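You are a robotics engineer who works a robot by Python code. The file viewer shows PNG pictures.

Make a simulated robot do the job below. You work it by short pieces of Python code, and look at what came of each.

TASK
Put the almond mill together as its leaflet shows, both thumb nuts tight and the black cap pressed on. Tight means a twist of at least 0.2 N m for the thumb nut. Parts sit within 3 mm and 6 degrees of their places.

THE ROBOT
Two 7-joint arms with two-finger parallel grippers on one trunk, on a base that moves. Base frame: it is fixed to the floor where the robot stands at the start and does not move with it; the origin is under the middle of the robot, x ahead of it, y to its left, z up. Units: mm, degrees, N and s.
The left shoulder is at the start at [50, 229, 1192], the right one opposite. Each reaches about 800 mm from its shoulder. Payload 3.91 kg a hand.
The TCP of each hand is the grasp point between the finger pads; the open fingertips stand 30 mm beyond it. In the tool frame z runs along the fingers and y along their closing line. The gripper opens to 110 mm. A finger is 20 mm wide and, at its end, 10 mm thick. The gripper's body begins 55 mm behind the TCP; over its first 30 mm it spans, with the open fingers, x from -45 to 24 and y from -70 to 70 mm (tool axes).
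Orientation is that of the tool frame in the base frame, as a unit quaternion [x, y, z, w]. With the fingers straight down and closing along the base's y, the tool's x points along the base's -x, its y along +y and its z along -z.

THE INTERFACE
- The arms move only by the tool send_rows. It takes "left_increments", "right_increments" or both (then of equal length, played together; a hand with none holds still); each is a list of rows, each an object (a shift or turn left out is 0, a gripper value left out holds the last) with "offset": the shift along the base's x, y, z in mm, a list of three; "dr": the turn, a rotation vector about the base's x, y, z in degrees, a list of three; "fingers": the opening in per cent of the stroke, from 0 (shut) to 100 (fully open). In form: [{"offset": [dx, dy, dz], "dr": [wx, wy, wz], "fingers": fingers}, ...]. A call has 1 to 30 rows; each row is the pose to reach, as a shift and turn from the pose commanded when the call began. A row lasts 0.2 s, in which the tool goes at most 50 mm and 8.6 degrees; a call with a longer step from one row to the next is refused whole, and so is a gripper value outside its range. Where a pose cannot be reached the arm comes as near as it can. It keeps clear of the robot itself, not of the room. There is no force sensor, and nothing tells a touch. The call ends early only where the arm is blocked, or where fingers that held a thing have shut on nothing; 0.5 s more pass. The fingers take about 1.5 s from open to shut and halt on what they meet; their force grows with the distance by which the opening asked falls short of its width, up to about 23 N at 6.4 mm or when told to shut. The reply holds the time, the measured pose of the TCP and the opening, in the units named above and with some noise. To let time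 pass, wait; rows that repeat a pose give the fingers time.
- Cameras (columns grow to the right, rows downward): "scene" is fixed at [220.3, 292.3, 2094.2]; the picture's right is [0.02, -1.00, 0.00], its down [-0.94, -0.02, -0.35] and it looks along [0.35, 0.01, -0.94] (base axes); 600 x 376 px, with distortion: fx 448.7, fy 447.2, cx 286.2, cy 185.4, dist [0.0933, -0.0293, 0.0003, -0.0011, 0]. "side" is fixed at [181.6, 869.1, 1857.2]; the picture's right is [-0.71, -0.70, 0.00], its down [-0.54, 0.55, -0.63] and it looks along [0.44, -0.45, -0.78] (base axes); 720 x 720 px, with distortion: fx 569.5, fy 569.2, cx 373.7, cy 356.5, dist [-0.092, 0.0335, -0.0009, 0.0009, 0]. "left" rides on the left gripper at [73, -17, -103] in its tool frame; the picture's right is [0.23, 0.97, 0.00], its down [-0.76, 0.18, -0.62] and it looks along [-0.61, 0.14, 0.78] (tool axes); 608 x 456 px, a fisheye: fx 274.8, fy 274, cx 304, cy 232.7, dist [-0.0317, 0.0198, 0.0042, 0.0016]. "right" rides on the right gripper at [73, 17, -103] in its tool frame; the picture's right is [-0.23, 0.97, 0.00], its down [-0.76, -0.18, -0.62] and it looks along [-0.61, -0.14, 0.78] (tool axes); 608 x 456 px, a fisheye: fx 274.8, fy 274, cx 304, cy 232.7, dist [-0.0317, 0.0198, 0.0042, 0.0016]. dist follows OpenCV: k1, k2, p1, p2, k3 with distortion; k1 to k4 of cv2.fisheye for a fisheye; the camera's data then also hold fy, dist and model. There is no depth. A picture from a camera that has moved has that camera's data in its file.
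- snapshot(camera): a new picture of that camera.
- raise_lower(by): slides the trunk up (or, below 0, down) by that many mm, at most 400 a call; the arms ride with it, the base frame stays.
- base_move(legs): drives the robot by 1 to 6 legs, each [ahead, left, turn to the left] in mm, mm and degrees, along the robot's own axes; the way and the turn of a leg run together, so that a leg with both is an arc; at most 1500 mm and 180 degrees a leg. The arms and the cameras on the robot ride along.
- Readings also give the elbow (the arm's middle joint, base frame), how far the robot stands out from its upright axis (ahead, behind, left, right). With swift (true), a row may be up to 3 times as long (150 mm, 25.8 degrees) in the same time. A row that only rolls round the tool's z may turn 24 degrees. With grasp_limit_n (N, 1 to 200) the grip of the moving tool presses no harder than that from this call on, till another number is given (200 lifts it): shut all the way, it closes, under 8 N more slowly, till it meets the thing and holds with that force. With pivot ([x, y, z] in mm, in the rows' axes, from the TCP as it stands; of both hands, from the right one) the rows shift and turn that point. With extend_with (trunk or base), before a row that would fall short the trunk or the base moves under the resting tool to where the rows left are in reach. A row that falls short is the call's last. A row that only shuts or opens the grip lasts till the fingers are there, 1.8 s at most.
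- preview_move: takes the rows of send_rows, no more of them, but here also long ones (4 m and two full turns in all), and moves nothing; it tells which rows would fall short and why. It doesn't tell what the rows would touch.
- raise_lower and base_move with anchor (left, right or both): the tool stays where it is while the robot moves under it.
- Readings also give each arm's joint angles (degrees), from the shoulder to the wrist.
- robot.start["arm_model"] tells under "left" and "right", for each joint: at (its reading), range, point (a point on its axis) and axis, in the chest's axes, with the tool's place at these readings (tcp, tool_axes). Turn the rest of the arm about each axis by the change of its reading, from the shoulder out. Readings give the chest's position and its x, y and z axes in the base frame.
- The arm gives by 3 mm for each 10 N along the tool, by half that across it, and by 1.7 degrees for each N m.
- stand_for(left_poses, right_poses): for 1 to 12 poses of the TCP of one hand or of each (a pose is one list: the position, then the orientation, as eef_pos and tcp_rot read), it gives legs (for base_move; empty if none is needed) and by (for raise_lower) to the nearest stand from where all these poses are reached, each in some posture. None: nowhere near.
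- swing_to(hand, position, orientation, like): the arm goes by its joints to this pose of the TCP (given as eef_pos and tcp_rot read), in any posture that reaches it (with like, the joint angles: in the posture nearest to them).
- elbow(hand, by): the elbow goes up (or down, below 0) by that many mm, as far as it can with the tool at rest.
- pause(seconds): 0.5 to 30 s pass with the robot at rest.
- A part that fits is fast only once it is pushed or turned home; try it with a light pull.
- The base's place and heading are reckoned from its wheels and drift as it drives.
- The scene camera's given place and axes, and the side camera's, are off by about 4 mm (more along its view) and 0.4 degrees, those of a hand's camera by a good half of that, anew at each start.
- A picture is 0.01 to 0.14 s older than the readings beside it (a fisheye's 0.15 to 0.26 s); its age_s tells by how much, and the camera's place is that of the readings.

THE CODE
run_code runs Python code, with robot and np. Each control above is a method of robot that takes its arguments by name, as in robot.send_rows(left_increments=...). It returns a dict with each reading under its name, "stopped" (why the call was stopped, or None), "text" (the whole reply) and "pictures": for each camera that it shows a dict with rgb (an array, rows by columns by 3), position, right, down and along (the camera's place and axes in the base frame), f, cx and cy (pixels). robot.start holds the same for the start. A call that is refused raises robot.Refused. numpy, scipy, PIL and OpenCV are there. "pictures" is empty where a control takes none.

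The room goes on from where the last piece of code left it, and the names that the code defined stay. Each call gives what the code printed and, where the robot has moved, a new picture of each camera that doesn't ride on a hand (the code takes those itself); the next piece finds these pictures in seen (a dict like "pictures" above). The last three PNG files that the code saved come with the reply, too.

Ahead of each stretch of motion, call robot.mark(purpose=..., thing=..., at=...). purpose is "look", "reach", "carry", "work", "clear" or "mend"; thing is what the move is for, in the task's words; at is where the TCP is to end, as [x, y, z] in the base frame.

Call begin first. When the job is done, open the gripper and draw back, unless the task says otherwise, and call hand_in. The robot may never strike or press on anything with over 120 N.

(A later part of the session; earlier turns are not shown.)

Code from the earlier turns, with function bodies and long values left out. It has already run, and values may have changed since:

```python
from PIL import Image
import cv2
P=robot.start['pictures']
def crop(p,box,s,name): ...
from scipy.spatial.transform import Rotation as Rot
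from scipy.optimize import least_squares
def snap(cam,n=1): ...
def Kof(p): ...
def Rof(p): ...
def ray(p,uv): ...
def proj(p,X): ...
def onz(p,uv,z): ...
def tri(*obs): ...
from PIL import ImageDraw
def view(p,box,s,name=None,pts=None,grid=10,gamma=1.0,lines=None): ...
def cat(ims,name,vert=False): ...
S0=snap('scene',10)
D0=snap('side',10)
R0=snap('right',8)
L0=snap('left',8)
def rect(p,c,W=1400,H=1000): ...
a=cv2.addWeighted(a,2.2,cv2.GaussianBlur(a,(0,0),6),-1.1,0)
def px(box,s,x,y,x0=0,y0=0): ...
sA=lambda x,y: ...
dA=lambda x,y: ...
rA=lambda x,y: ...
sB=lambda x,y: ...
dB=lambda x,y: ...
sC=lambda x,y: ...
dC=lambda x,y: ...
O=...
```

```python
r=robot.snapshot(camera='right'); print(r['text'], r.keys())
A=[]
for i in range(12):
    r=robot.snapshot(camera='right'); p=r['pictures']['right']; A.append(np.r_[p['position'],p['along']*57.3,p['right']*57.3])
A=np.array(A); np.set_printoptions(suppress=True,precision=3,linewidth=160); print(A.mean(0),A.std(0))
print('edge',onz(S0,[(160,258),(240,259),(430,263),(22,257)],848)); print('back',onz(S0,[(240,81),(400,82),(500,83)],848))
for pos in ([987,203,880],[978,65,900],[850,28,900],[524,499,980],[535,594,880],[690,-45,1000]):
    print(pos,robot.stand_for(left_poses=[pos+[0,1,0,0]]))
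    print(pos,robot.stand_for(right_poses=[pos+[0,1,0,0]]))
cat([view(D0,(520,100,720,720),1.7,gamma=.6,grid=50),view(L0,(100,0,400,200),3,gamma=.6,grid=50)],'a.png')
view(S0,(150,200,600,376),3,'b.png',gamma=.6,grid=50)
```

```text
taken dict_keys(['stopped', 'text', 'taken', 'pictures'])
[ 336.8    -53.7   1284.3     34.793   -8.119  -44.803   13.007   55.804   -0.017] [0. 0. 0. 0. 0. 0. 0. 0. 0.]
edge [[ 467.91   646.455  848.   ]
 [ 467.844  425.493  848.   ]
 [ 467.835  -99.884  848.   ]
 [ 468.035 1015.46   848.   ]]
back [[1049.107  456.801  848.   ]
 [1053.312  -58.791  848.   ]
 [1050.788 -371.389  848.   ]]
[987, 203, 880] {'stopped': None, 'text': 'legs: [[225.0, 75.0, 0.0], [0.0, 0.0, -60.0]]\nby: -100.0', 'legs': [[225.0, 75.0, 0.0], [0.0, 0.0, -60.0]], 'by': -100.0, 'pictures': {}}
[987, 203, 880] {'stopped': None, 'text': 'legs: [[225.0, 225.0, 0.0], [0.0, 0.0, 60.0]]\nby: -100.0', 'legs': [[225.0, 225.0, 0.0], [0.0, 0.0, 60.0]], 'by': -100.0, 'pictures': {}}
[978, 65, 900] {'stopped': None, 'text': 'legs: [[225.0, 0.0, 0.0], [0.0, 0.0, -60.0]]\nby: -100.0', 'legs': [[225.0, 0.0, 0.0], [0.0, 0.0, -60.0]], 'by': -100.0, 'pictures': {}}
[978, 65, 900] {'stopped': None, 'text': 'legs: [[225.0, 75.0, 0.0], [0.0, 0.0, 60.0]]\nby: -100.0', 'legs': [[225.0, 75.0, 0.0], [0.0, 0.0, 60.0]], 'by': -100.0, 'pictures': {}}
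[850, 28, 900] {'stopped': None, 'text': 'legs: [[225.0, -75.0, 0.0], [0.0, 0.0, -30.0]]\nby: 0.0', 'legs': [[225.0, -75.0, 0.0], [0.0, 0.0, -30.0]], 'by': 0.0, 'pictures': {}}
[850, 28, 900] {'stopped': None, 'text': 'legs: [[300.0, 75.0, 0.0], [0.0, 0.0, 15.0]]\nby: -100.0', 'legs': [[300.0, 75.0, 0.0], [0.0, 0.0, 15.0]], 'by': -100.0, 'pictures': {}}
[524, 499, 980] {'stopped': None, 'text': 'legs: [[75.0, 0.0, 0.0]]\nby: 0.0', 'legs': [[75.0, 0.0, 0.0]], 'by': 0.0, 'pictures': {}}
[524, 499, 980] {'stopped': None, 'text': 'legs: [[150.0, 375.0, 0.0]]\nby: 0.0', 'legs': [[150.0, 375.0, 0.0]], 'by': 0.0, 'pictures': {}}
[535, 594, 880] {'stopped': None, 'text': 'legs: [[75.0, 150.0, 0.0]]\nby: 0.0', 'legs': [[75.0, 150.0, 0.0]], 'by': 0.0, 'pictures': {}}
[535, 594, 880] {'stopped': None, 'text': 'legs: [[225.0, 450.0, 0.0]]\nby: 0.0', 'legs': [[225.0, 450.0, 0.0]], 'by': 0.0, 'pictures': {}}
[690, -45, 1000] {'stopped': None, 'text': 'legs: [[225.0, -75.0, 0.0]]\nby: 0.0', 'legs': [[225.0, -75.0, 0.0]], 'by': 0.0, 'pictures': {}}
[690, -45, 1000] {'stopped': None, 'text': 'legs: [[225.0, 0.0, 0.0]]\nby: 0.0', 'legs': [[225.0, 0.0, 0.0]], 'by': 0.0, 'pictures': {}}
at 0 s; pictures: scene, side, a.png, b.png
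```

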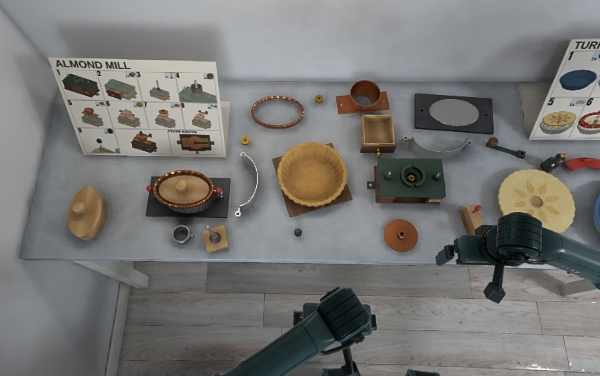

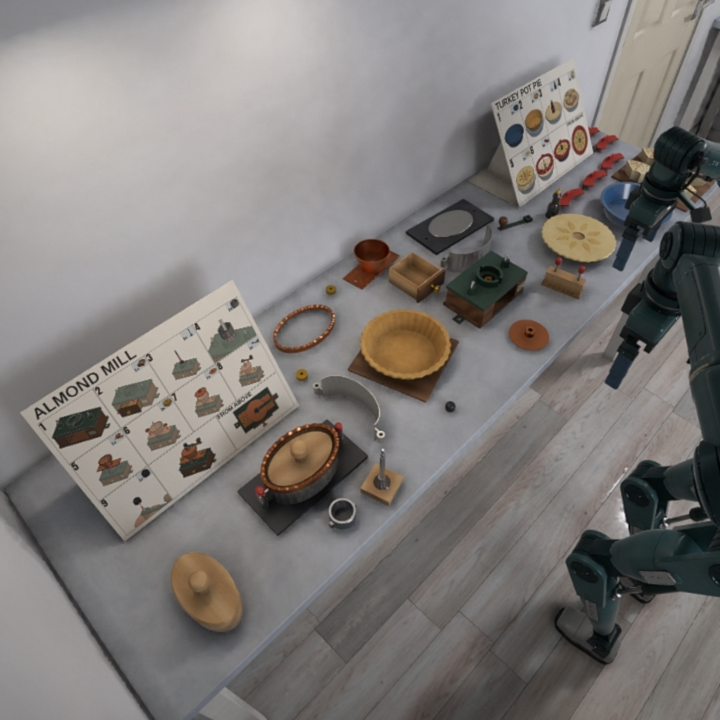

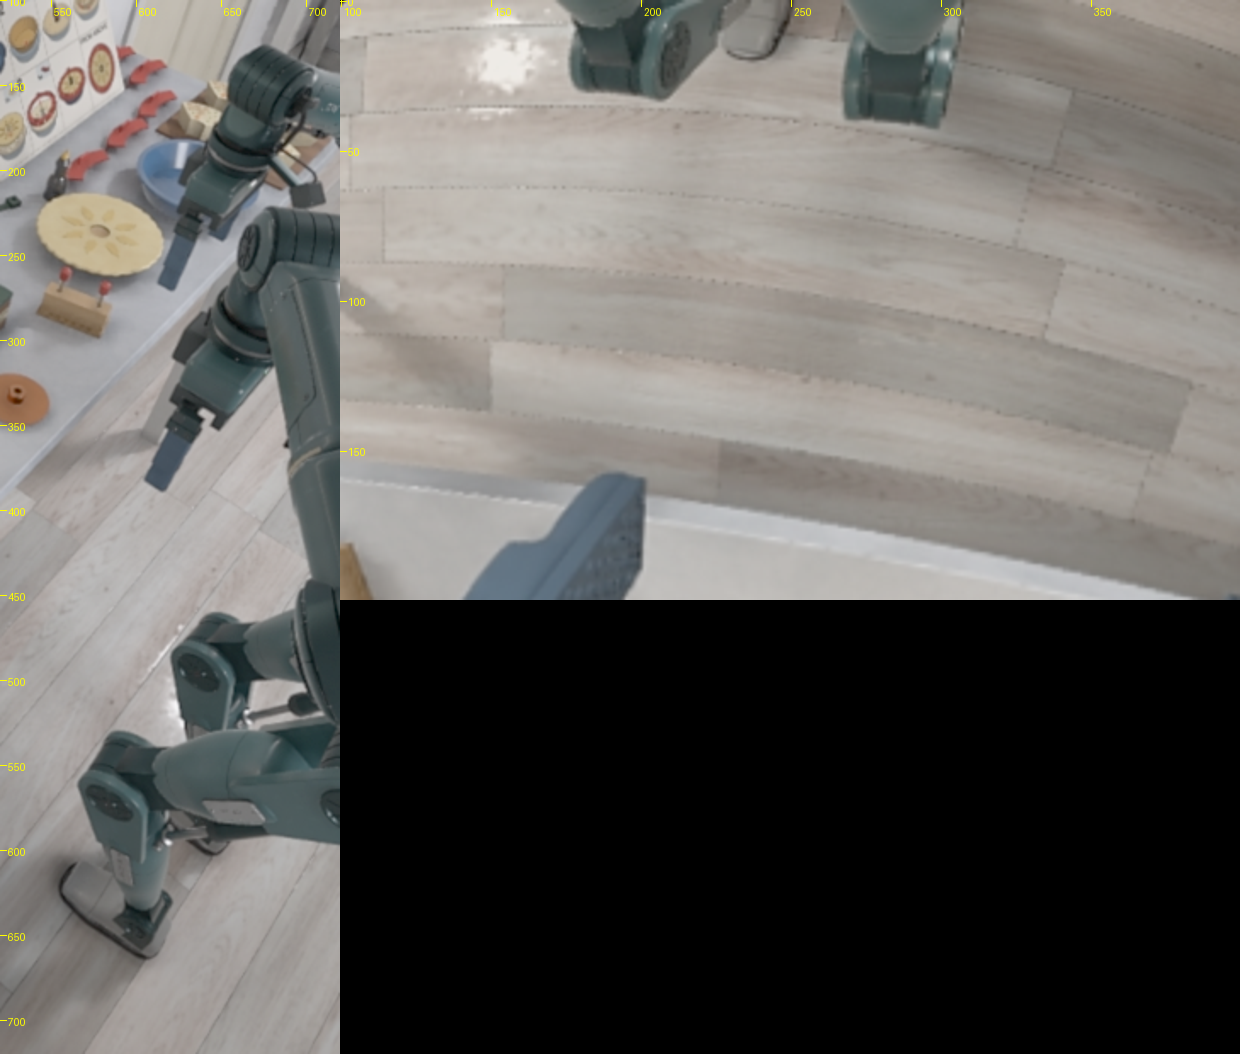

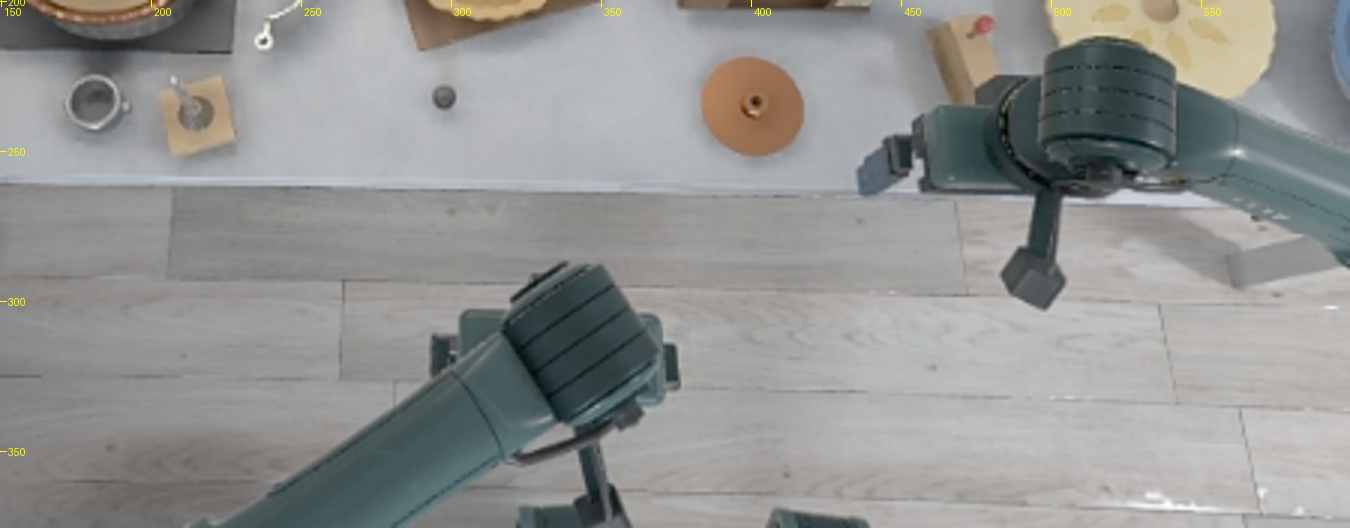

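```python
for z in (750,850,950,1050):
    row=[]
    for y in (-150,-75,0,75,150):
        m=[]
        for p in (L0,R0,D0):
            xs=np.arange(-200,400,5.); q=proj(p,np.c_[xs,np.full(len(xs),y),np.full(len(xs),z)])
            H,W=p['rgb'].shape[:2]; ok=(q[:,0]>=0)&(q[:,0]<W)&(q[:,1]>=0)&(q[:,1]<H)
            m.append(int(xs[ok].min()) if ok.any() else None)
        row.append(m)
    print(z,row)
print('knee',tri((D0,(583,540)),(L0,(283,41))))
AM=robot.start['arm_model']
def fk(h,q):
    m=AM[h]; Rm=np.eye(3); t=np.zeros(3); el=None
    for i in range(7):
        a=np.array(m['axis'][i]); p=np.array(m['point'][i])
        if i==3: el=Rm@p+t
        Ri=Rot.from_rotvec(a/np.linalg.norm(a)*np.radians(q[i]-m['at'][i])).as_matrix()
        t=Rm@(p-Ri@p)+t; Rm=Rm@Ri
    return Rm@np.array(m['tcp'])+t, Rm@np.array(m['tool_axes']).T, el
RD=Rot.from_quat([0,1,0,0])
def ori(yaw=0,tilt=0):  # tilt>0: fingers point ahead (away from the camera side)
    return Rot.from_euler('z',yaw,degrees=True)*Rot.from_euler('y',-tilt,degrees=True)*RD
def ik(h,stand,pos,R,q0=None):
    bx,by,bh,cz=stand; B=Rot.from_euler('z',bh,degrees=True)
    p=B.inv().apply(np.array(pos,float)-[bx,by,cz]); Rl=(B.inv()*R).as_matrix()
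    rg=np.array(AM[h]['range']); q0=np.array(AM[h]['at'] if q0 is None else q0,float)
    def f(q):
        a,b,_=fk(h,q); return np.r_[a-p,Rot.from_matrix(b@Rl.T).as_rotvec()*300,(q-q0)*.01]
    s=least_squares(f,np.clip(q0,rg[:,0]+3.1,rg[:,1]-3.1),bounds=(rg[:,0]+3,rg[:,1]-3))
    return s.x,np.linalg.norm(s.fun[:6]),B.apply(fk(h,s.x)[2])+[bx,by,cz]
LT={'drawer':([835,28,890],0),'ins':([555,-45,895],0),'shaft':([524,499,975],15),'mill':([692,-45,1060],0),'ring':([535,594,885],90),'hop':([975,65,920],7),'millhi':([692,-45,1140],0),'nutA':([987,203,880],0),'studR':([692,-112,985],0),'nutB':([837,431,880],0)}
RT={'lid':([537,-12,890],0),'mill':([692,-45,1100],0),'crank':([805,-390,880],-20),'cap':([547,266,880],40)}
for stand in [(285,10,-22,1120),(270,0,-28,1120)]:
    print(stand)
    for h,T in (('left',LT),('right',RT)):
        q=None
        for k,(p,y) in T.items():
            q,e,el=ik(h,stand,p,ori(y),q); print(h,k,q.round(),round(e,1),el.round())
```

```text
750 [[125, 205, 70], [125, 230, 35], [125, 250, 5], [115, 260, -30], [105, 265, -65]]
850 [[135, 225, 120], [140, 250, 85], [140, 265, 55], [135, 275, 20], [125, 280, -10]]
950 [[140, 240, 170], [150, 270, 135], [150, 285, 105], [150, 295, 70], [140, 290, 40]]
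1050 [[145, 255, 215], [155, 290, 185], [165, 305, 155], [165, 305, 120], [160, 300, 90]]
knee (array([181.1, 136.4, 500.9]), [[-2.0, -1.5], [0.4, -1.9]])
(285, 10, -22, 1120)
left drawer [ -63.  144.   44.   94.  -68.   60. -115.] 12.2 [ 701.  273. 1225.]
left ins [-63. 144.  61. 140. -85.  60. -61.] 65.8 [ 700.  271. 1230.]
left shaft [ -63.   27.   94.  128. -100.  112. -169.] 45.0 [ 257.  441. 1000.]
left mill [-63. 144.  83. 110. -67.  90. -86.] 12.0 [ 697.  270. 1237.]
left ring [ -63.   32.   86.  103. -110.  105. -115.] 0.0 [ 277.  456. 1004.]
left hop [ -63.  144.   40.   71.  -57.   64. -132.] 53.3 [ 701.  274. 1224.]
left millhi [-59. 144.  90. 104. -61.  99. -87.] 22.3 [ 687.  274. 1256.]
left nutA [ -63.  144.   17.   62.  -37.   57. -162.] 26.2 [ 702.  280. 1218.]
left studR [-63. 144.  71. 114. -72.  72. -85.] 72.8 [ 699.  270. 1233.]
left nutB [ -63.   88.   55.   84.  -90.   82. -165.] 0.0 [ 545.  487. 1113.]
right lid [  78.   -1.  -90.  115. -101.   96.  -87.] 0.0 [ 536. -312. 1055.]
right mill [ 100.   -7.  -69.   75.  -85.  111. -118.] 0.0 [ 544. -282. 1179.]
right crank [  82.   14.  -82.   40. -100.   88. -157.] 0.0 [ 505. -388. 1082.]
right cap [  64.  -20.  -90.   96. -115.   86. -129.] 146.0 [ 529. -201.  994.]
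(270, 0, -28, 1120)
left drawer [ -57.  141.   32.   95.  -63.   56. -118.] 0.0 [ 701.  244. 1240.]
left ins [-63. 144.  58. 140. -87.  61. -55.] 30.9 [ 710.  216. 1229.]
left shaft [ 100.  144.  -80.  112.  -91.  112. -169.] 57.2 [ 306.  465. 1083.]
left mill [106.  44. -84. 112. -73. 101. -81.] 0.0 [ 717.  248. 1187.]
left ring [  57.  144. -106.   97.  -63.   54. -122.] 0.0 [ 335.  449. 1246.]
left hop [  95.   42. -104.   52.  -81.   84. -135.] 0.0 [ 727.  233. 1137.]
left millhi [126.  41. -95. 104. -59. 101. -87.] 0.0 [ 689.  248. 1263.]
left nutA [  94.   54. -111.   51.  -77.   78. -157.] 0.0 [ 708.  299. 1127.]
left studR [ 112.   31. -107.  106.  -73.   80.  -82.] 0.0 [ 716.  184. 1220.]
left nutB [  96.   99. -104.   82.  -90.   82. -169.] 1.7 [ 541.  466. 1112.]
right lid [  79.   -8.  -91.  107. -100.   94.  -93.] 0.0 [ 500. -310. 1063.]
right mill [ 103.  -17.  -71.   61.  -87.  109. -127.] 0.0 [ 507. -260. 1190.]
right crank [  85.   -7.  -92.   12.  -90.   84. -169.] 9.9 [ 502. -319. 1095.]
right cap [  56.  -20.  -90.   97. -122.   87. -135.] 176.7 [ 475. -227.  963.]
at 0 s; pictures: none, as the robot has not moved
```

```python
def ikbest(h,stand,pos,R,n=10,branch=True):
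    rg=np.array(AM[h]['range']); rs=np.random.RandomState(0); best=None
    bx,by,bh,cz=stand; B=Rot.from_euler('z',bh,degrees=True)
    p=B.inv().apply(np.array(pos,float)-[bx,by,cz]); Rl=(B.inv()*R).as_matrix()
    mid=rg.mean(1); half=(rg[:,1]-rg[:,0])/2
    def f(q):
        a,b,_=fk(h,q); return np.r_[a-p,Rot.from_matrix(b@Rl.T).as_rotvec()*300,((q-mid)/half)**4]
    hi=rg[:,1].copy()
    if branch: hi[1]=85
    for q0 in ([70,40,-60,90,-80,90,-100],[0,60,20,110,-80,90,-140],[-30,60,50,110,-90,90,100]):
        s=least_squares(f,q0,bounds=(rg[:,0],hi),max_nfev=60)
        if best is None or s.cost<best.cost: best=s
    return best.x,np.linalg.norm(best.fun[:6]),B.apply(fk(h,best.x)[2])+[bx,by,cz]
LT['shaft']=([524,499,975],15);LT['shaft2']=([524,499,975],105);LT['cap']=([547,266,880],0)
for stand in [(305,60,-18,1191),(305,60,-18,1130)]:
    print(stand)
    for h,T in (('left',LT),('right',RT)):
        for k,(p,y) in T.items():
            q,e,el=ikbest(h,stand,p,ori(y)); print(h,k,q.round(),round(e,1),el.round())
```

```text
(305, 60, -18, 1191)
left drawer [  82.   29.  -98.   82.  -95.   77. -107.] 0.0 [ 729.  301. 1149.]
left ins [  84.    9. -106.  118. -103.   78.  -51.] 0.0 [ 724.  194. 1154.]
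left shaft [ -63.   25.   82.  137. -104.  110. -165.] 0.0 [ 241.  480. 1065.]
left mill [ 111.   19. -102.  103.  -72.   81.  -82.] 0.0 [ 717.  252. 1293.]
left ring [ -53.   25.   72.  113. -121.  102. -111.] 0.0 [ 266.  471. 1023.]
left hop [  83.   16.  -94.   37.  -89.   81. -134.] 0.0 [ 731.  234. 1155.]
left millhi [ 122.   18. -102.   98.  -60.   85.  -87.] 0.0 [ 692.  255. 1347.]
left nutA [  79.   34.  -92.   45.  -91.   77. -151.] 0.0 [ 722.  328. 1137.]
left studR [  97.    7. -102.   90.  -82.   79.  -80.] 0.0 [ 721.  183. 1227.]
left nutB [  59.   82.  -77.   89.  -94.   72. -155.] 0.0 [ 570.  535. 1163.]
left shaft2 [ -62.   25.   82.  137. -105.  112.  -75.] 0.0 [ 243.  479. 1059.]
left cap [ -28.   57.   -4.  144. -132.   97. -117.] 48.3 [ 442.  527. 1030.]
right lid [  83.   11. -108.  124. -107.   78.  -82.] 0.0 [ 561. -304. 1149.]
right mill [ 115.   12. -100.   95.  -66.   83. -118.] 0.0 [ 536. -300. 1317.]
right crank [  79.   26.  -94.   45.  -91.   77. -159.] 0.0 [ 512. -374. 1136.]
right cap [  45.  -23.  -90.   88. -134.   98. -133.] 64.2 [ 511. -101.  994.]
(305, 60, -18, 1130)
left drawer [  91.   30. -100.   85.  -88.   80. -107.] 0.0 [ 731.  306. 1131.]
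left ins [  96.    9. -104.  121.  -91.   76.  -51.] 0.0 [ 725.  192. 1157.]
left shaft [ -66.   30.   94.  138.  -92.  115. -161.] 9.6 [ 252.  500. 1026.]
left mill [ 119.   18. -102.   99.  -63.   84.  -85.] 0.0 [ 698.  255. 1274.]
left ring [ -58.   29.   81.  117. -112.  108. -107.] 0.0 [266. 490. 988.]
left hop [  91.   18.  -97.   40.  -84.   86. -133.] 0.0 [ 733.  243. 1130.]
left millhi [ 130.   16. -103.   91.  -52.   90.  -91.] 0.0 [ 669.  255. 1320.]
left nutA [  86.   36.  -95.   50.  -88.   82. -148.] 0.0 [ 723.  342. 1110.]
left studR [ 107.    7. -102.   89.  -73.   81.  -83.] 0.0 [ 712.  185. 1216.]
left nutB [  69.   85.  -78.   93.  -92.   81. -155.] 0.0 [ 561.  541. 1117.]
left shaft2 [-66.  30.  94. 138. -92. 115. -71.] 9.6 [ 252.  500. 1026.]
left cap [ -14.   63.    0.  144. -110.  105. -113.] 76.6 [495. 530. 990.]
right lid [  96.   10. -105.  127.  -94.   76.  -81.] 0.0 [ 563. -302. 1155.]
right mill [ 123.   11. -100.   90.  -58.   87. -122.] 0.0 [ 519. -291. 1293.]
right crank [  86.   29.  -95.   50.  -88.   82. -157.] 0.0 [ 507. -386. 1110.]
right cap [  64.  -23.  -90.   93. -114.   94. -124.] 74.6 [ 562. -117. 1007.]
at 0 s; pictures: none, as the robot has not moved
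```

```python
LOG=[]; ST={}
def upd(r,show=True):
    global ST
    ST={k:v for k,v in r.items() if k!='pictures'}; LOG.append(ST)
    if show:
        print('t',r['clock'],'stopped',r['stopped'],'base',r['robot x, y, heading'],'chest',r['chest position'])
        for h in ('left','right'):
            Rr=Rot.from_quat(r[h+'_tcp_rot'])
            print(' ',h,np.array(r[h+'_eef_pos']),'rv',(Rr*RD.inv()).as_rotvec(degrees=True).round(2),'w',r[h+'_gripper_width'],'q',np.array(r[h+'_joint angles']).round())
    return r
robot.mark(purpose='reach',thing='lid and drawer of the almond mill',at=[622,-54,1181])
r=upd(robot.base_move(legs=[[223,124,-12]])); print(r['text'])
V={}
def look(h,name,n=6):
    p=snap(h,n); p['h']=h
    if h in('left','right'):
        p['tcp']=np.array(ST[h+'_eef_pos'],float); p['R']=Rot.from_quat(ST[h+'_tcp_rot']); p['w']=ST[h+'_gripper_width']
        p['base']=np.array(ST['robot x, y, heading'],float)
        Ri=p['R'].inv()
        print(name,'cam in tool',Ri.apply(p['position']-p['tcp']).round(1),Ri.apply(p['along']).round(4),Ri.apply(p['right']).round(4))
    V[name]=p; return p
R1=look('right','R1'); L1=look('left','L1')
view(R1,(0,0,608,456),2,'a.png',grid=50,gamma=.8); view(L1,(0,0,608,456),2,'b.png',grid=50,gamma=.8)
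```

```text
t 2.1 stopped None base [234.2, 102.6, -11.8] chest [234.8, 99.8, 1191.9]
  left [ 550.1  255.  1225.1] rv [ -0.11  -0.11 -11.82] w 110.2 q [ -10.  129.   48.  125.  -40.   91. -124.]
  right [ 622.   -54.2 1180.1] rv [  0.11   0.   -11.82] w 109.9 q [  99.   23.  -68.   98.  -78.  114. -101.]
clock: 2.1
left_eef_pos: [550.1, 255.0, 1225.1]
left_tcp_rot: [0.103, 0.995, -0.001, 0.001]
left_gripper_width: 110.2
left_joint angles: [-10.0, 129.1, 48.5, 124.7, -39.6, 91.3, -123.9]
left_elbow: [424.4, 527.3, 1390.8]
right_eef_pos: [622.0, -54.2, 1180.1]
right_tcp_rot: [0.103, 0.995, 0.001, 0.0]
right_gripper_width: 109.9
right_joint angles: [98.9, 23.1, -67.8, 97.5, -77.5, 114.1, -101.4]
right_elbow: [499.3, -297.4, 1245.4]
trunk travel left (down, up): [-412.0, 91.0]
robot x, y, heading: [234.2, 102.6, -11.8]
stands out: [456.0, 295.0, 531.0, 400.0]
chest position: [234.8, 99.8, 1191.9]
chest axes: [[0.9787, -0.2053, -0.0005], [0.2053, 0.9787, -0.0002], [0.0006, 0.0001, 1.0]]
R1 cam in tool [  73.3   16.9 -103.9] [-0.606 -0.143  0.783] [-0.228  0.974  0.002]
L1 cam in tool [  72.2  -15.8 -104.8] [-0.606  0.142  0.783] [ 0.227  0.974 -0.001]
at 2 s; pictures: scene, side, a.png, b.png
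```

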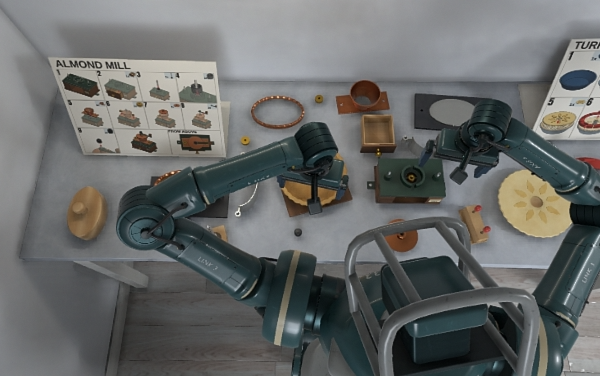

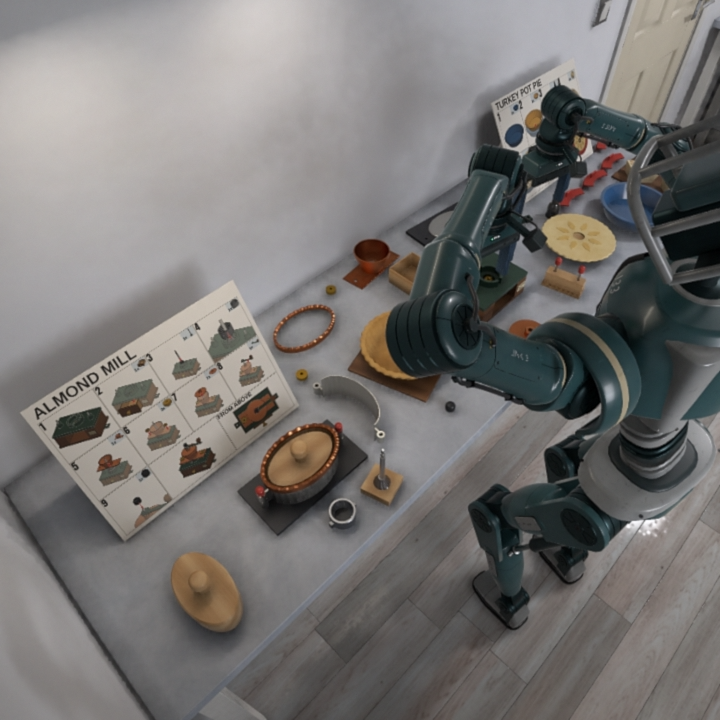

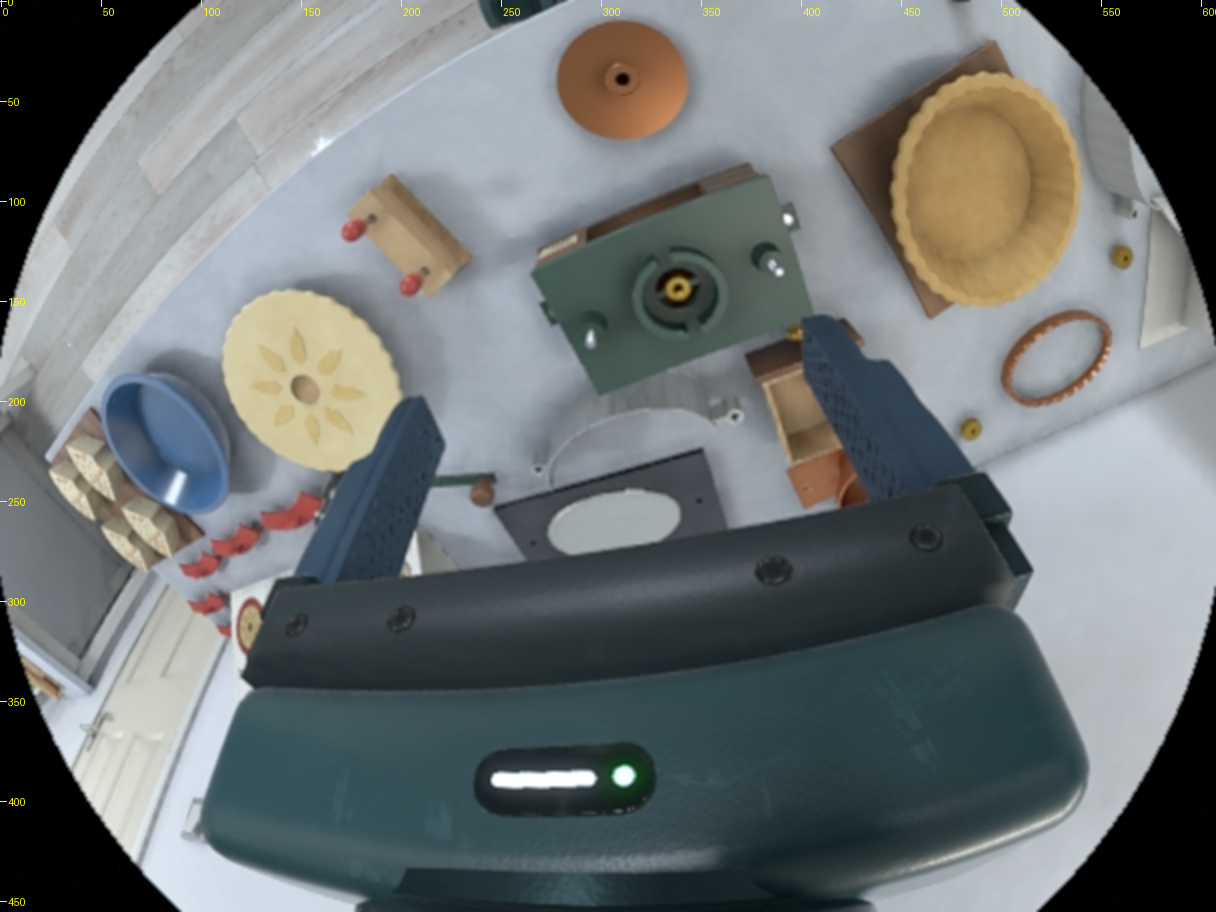

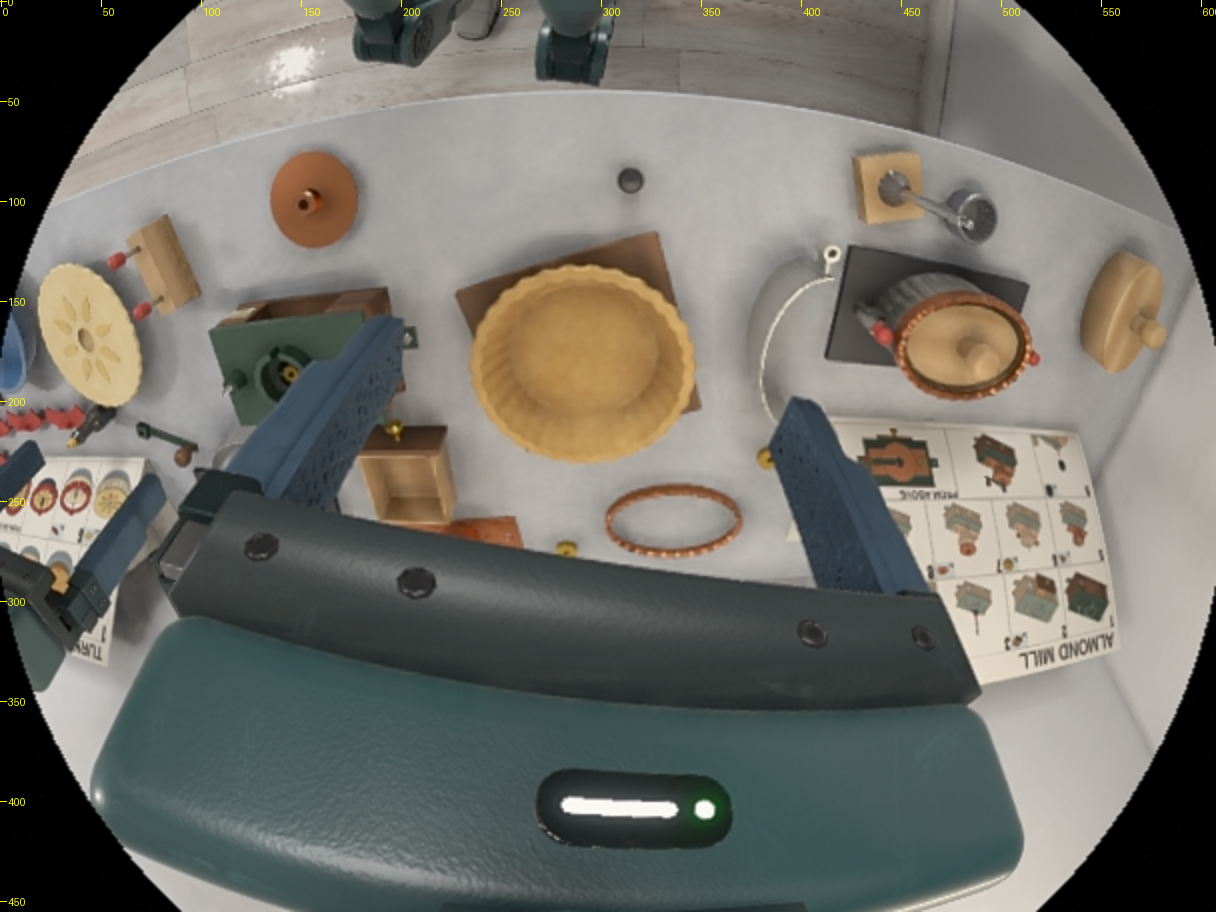

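```python
def fingerpts(p,w=None):
    w=p['w'] if w is None else w
    T=[(x,s*(w/2+t),z) for x in(-10,10) for s in(-1,1) for t,z in((0,30),(10,30),(0,0),(0,-30))]
    return p['tcp']+p['R'].apply(T)
NOM={'left':(np.array([73,-17,-103.]),np.array([[.2273,.9739,0],[-.7615,.1778,-.6232],[-.6069,.1416,.7821]]).T),
     'right':(np.array([73,17,-103.]),np.array([[-.2273,.9739,0],[-.7615,-.1778,-.6232],[-.6069,-.1416,.7821]]).T)}
for h in NOM: NOM[h]=(NOM[h][0],Rot.from_matrix(NOM[h][1]))
MNT={'left':np.zeros(6),'right':np.zeros(6),'scene':np.zeros(6),'side':np.zeros(6)}
def setcam(p,m=None,d=None,b=None):
    h=p['h']; m=MNT[h] if m is None else m
    d=p.get('d',np.zeros(6)) if d is None else d
    if h in NOM:
        Rt=Rot.from_rotvec(d[3:],degrees=True)*p['R']
        pos=p['tcp']+d[:3]+Rt.apply(NOM[h][0]+m[:3]); Rc=Rt*Rot.from_rotvec(m[3:],degrees=True)*NOM[h][1]
    else:
        pos=P[h]['position']+m[:3]; Rc=Rot.from_rotvec(m[3:],degrees=True)*Rot.from_matrix(Rof(P[h]))
    if b is not None:
        B=Rot.from_euler('z',b[2],degrees=True); c=np.array([250,80,0.]); pos=B.apply(pos-c)+c+[b[0],b[1],0]; Rc=B*Rc
    M=Rc.as_matrix(); p['position']=pos; p['right'],p['down'],p['along']=M.T
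    return p
st=robot.start
for p,h,n in((R0,'right','R0'),(L0,'left','L0')):
    p.update(h=h,tcp=np.array(st[h+'_eef_pos']),R=Rot.from_quat(st[h+'_tcp_rot']),w=110.,stand=0); V[n]=p
S0.update(h='scene',stand=0);D0.update(h='side',stand=0);V['S0']=S0;V['D0']=D0
R1['stand']=1;L1['stand']=1
for p in V.values(): setcam(p)
cat([cat([view(R1,(175,185,235,245),8,pts=fingerpts(R1),gamma=.7),view(R1,(385,145,445,205),8,pts=fingerpts(R1),gamma=.7)],None),
cat([view(L0,(160,145,220,205),8,pts=fingerpts(L0),gamma=.7),view(L0,(370,185,430,245),8,pts=fingerpts(L0),gamma=.7)],None)],'a.png',True)
view(R1,(255,20,415,205),7,'b.png',gamma=.7)
view(L1,(95,70,335,285),6,'c.png',gamma=.7)
```

```text
at 2 s; pictures: a.png, b.png, c.png
```

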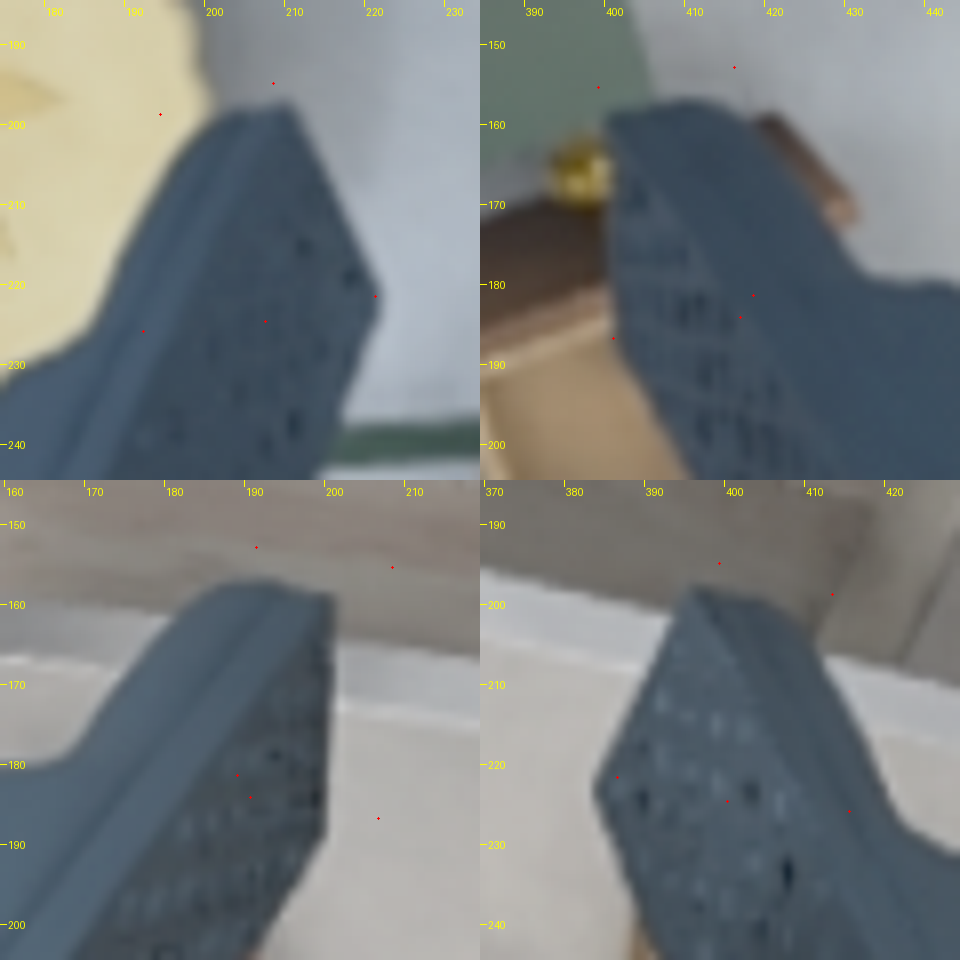

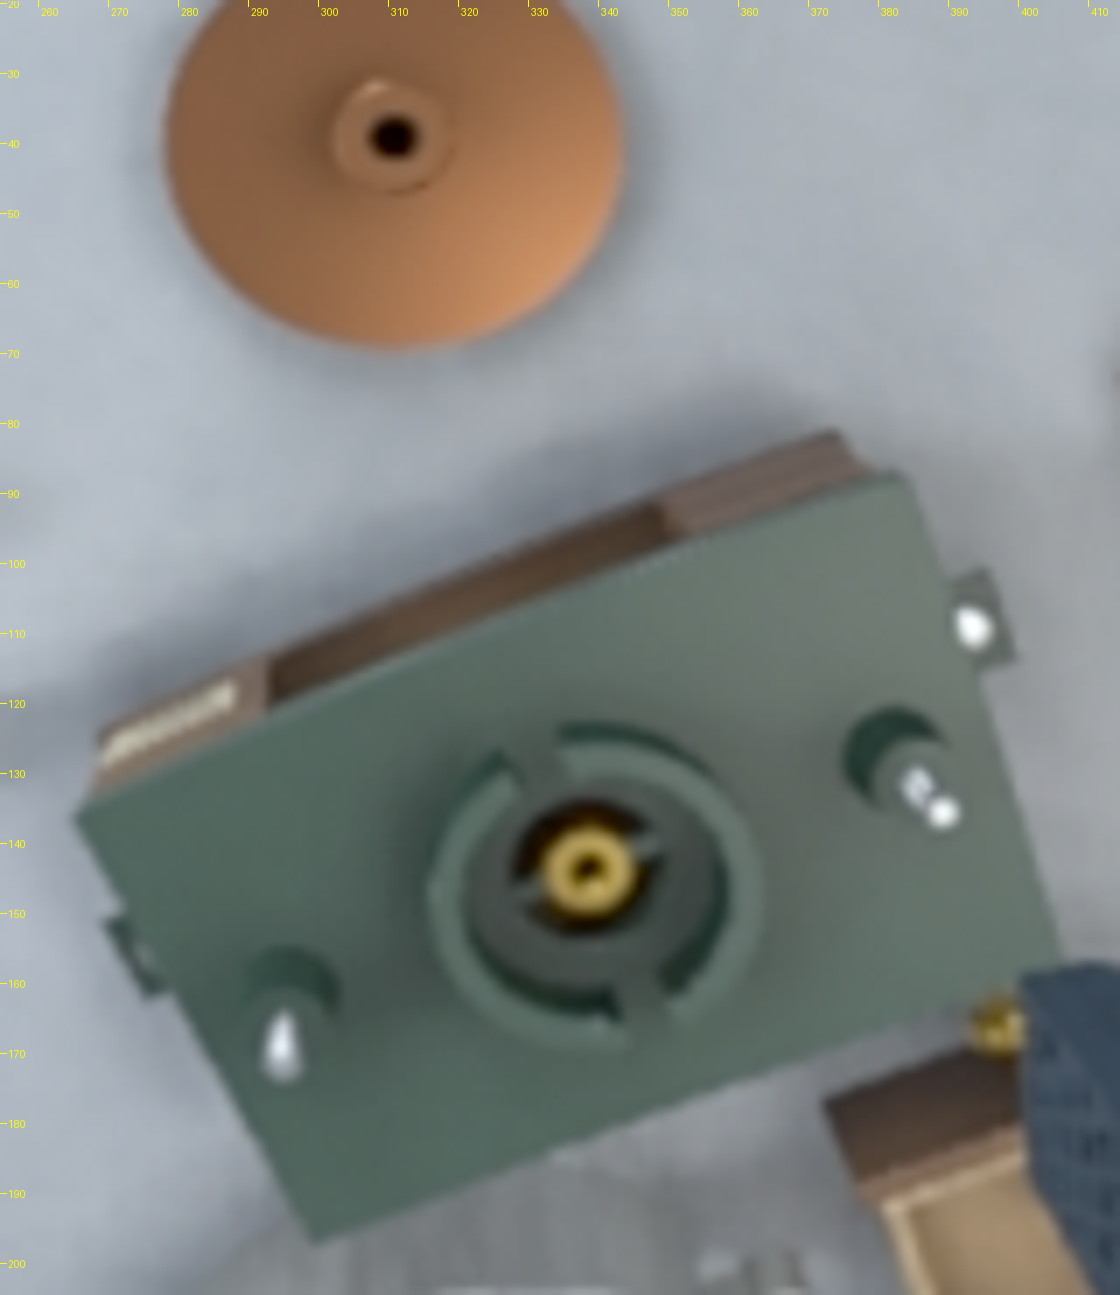

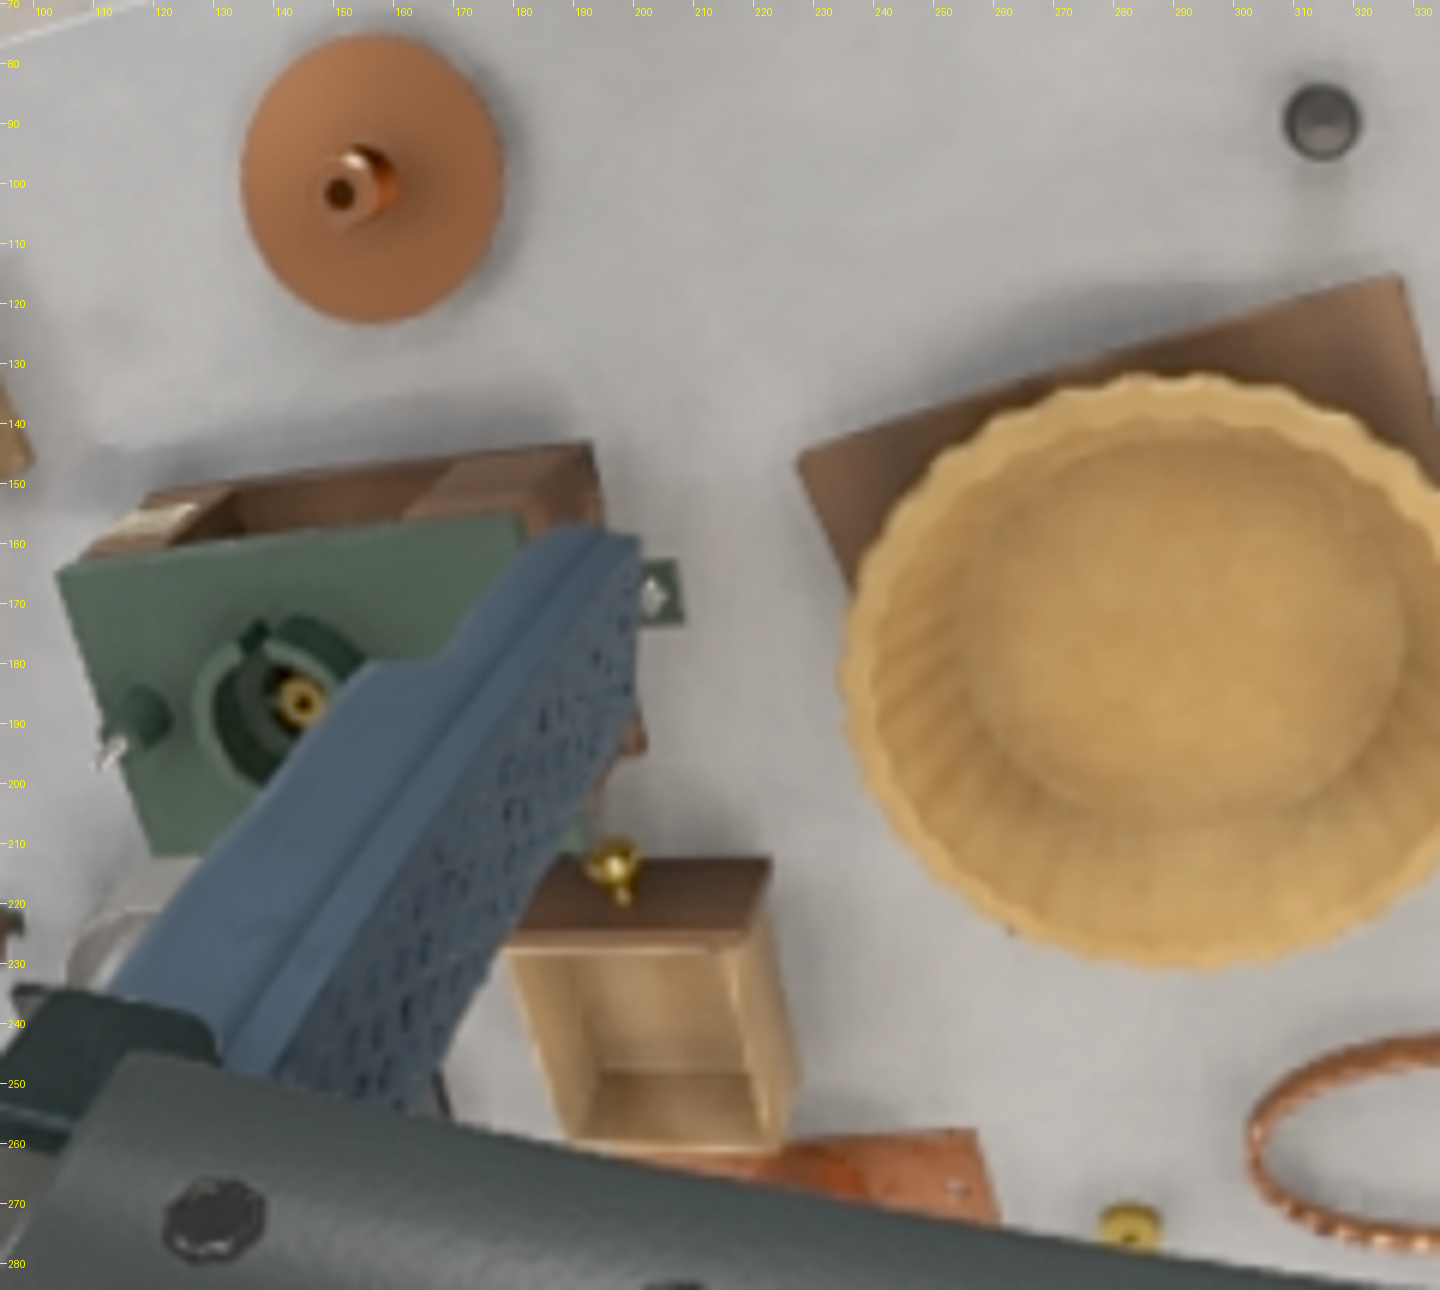

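```python
def tiles(items,name,r=14,s=9,cols=6,gamma=.7):
    # items: (label,view,(u,v)); tile centre cross marks the given pixel
    ims=[]
    for lab,p,uv in items:
        M=np.array([[1/s,0,uv[0]-r+.5/s],[0,1/s,uv[1]-r+.5/s]])
        a=cv2.warpAffine(p['rgb'],M,(2*r*s,2*r*s),flags=cv2.INTER_CUBIC|cv2.WARP_INVERSE_MAP).astype(float)
        lo,hi=np.percentile(a,.5),np.percentile(a,99.5); a=np.clip((a-lo)/(hi-lo+1),0,1)**gamma*255
        im=Image.fromarray(a.astype(np.uint8)); d=ImageDraw.Draw(im); c=r*s
        d.line([c-4,c,c+4,c],fill='red'); d.line([c,c-4,c,c+4],fill='red'); d.text((3,3),lab,fill='cyan'); d.rectangle([0,0,2*c-1,2*c-1],outline='black')
        ims.append(im)
    global TL; TL=(items,r,s,cols)
    cat([cat(ims[i:i+cols],None) for i in range(0,len(ims),cols)],name,True)
    return TL
def tpick(x,y,T=None):
    items,r,s,cols=T or TL; w=2*r*s; i=int(y//w)*cols+int(x//w)
    return np.array(items[i][2])+[(x%w-r*s)/s,(y%w-r*s)/s]
T1=tiles([('s',R1,(148,311.5)),('s',R1,(200,309)),('s',R1,(386,284.5)),('s',R1,(462.5,268.5)),('s',L1,(130.5,273)),('s',L1,(207.5,290.5)),('s',L1,(405.5,316)),('s',L1,(461.5,318.5))],'a.png',cols=4)
cat([view(R1,(405,0,580,230),5,gamma=.7),view(L1,(400,65,525,190),6,gamma=.7)],'b.png')
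cat([view(S0,(225,135,360,225),6,gamma=.7),view(D0,(335,300,470,445),6,gamma=.7)],'c.png')
```

```text
at 2 s; pictures: a.png, b.png, c.png
```

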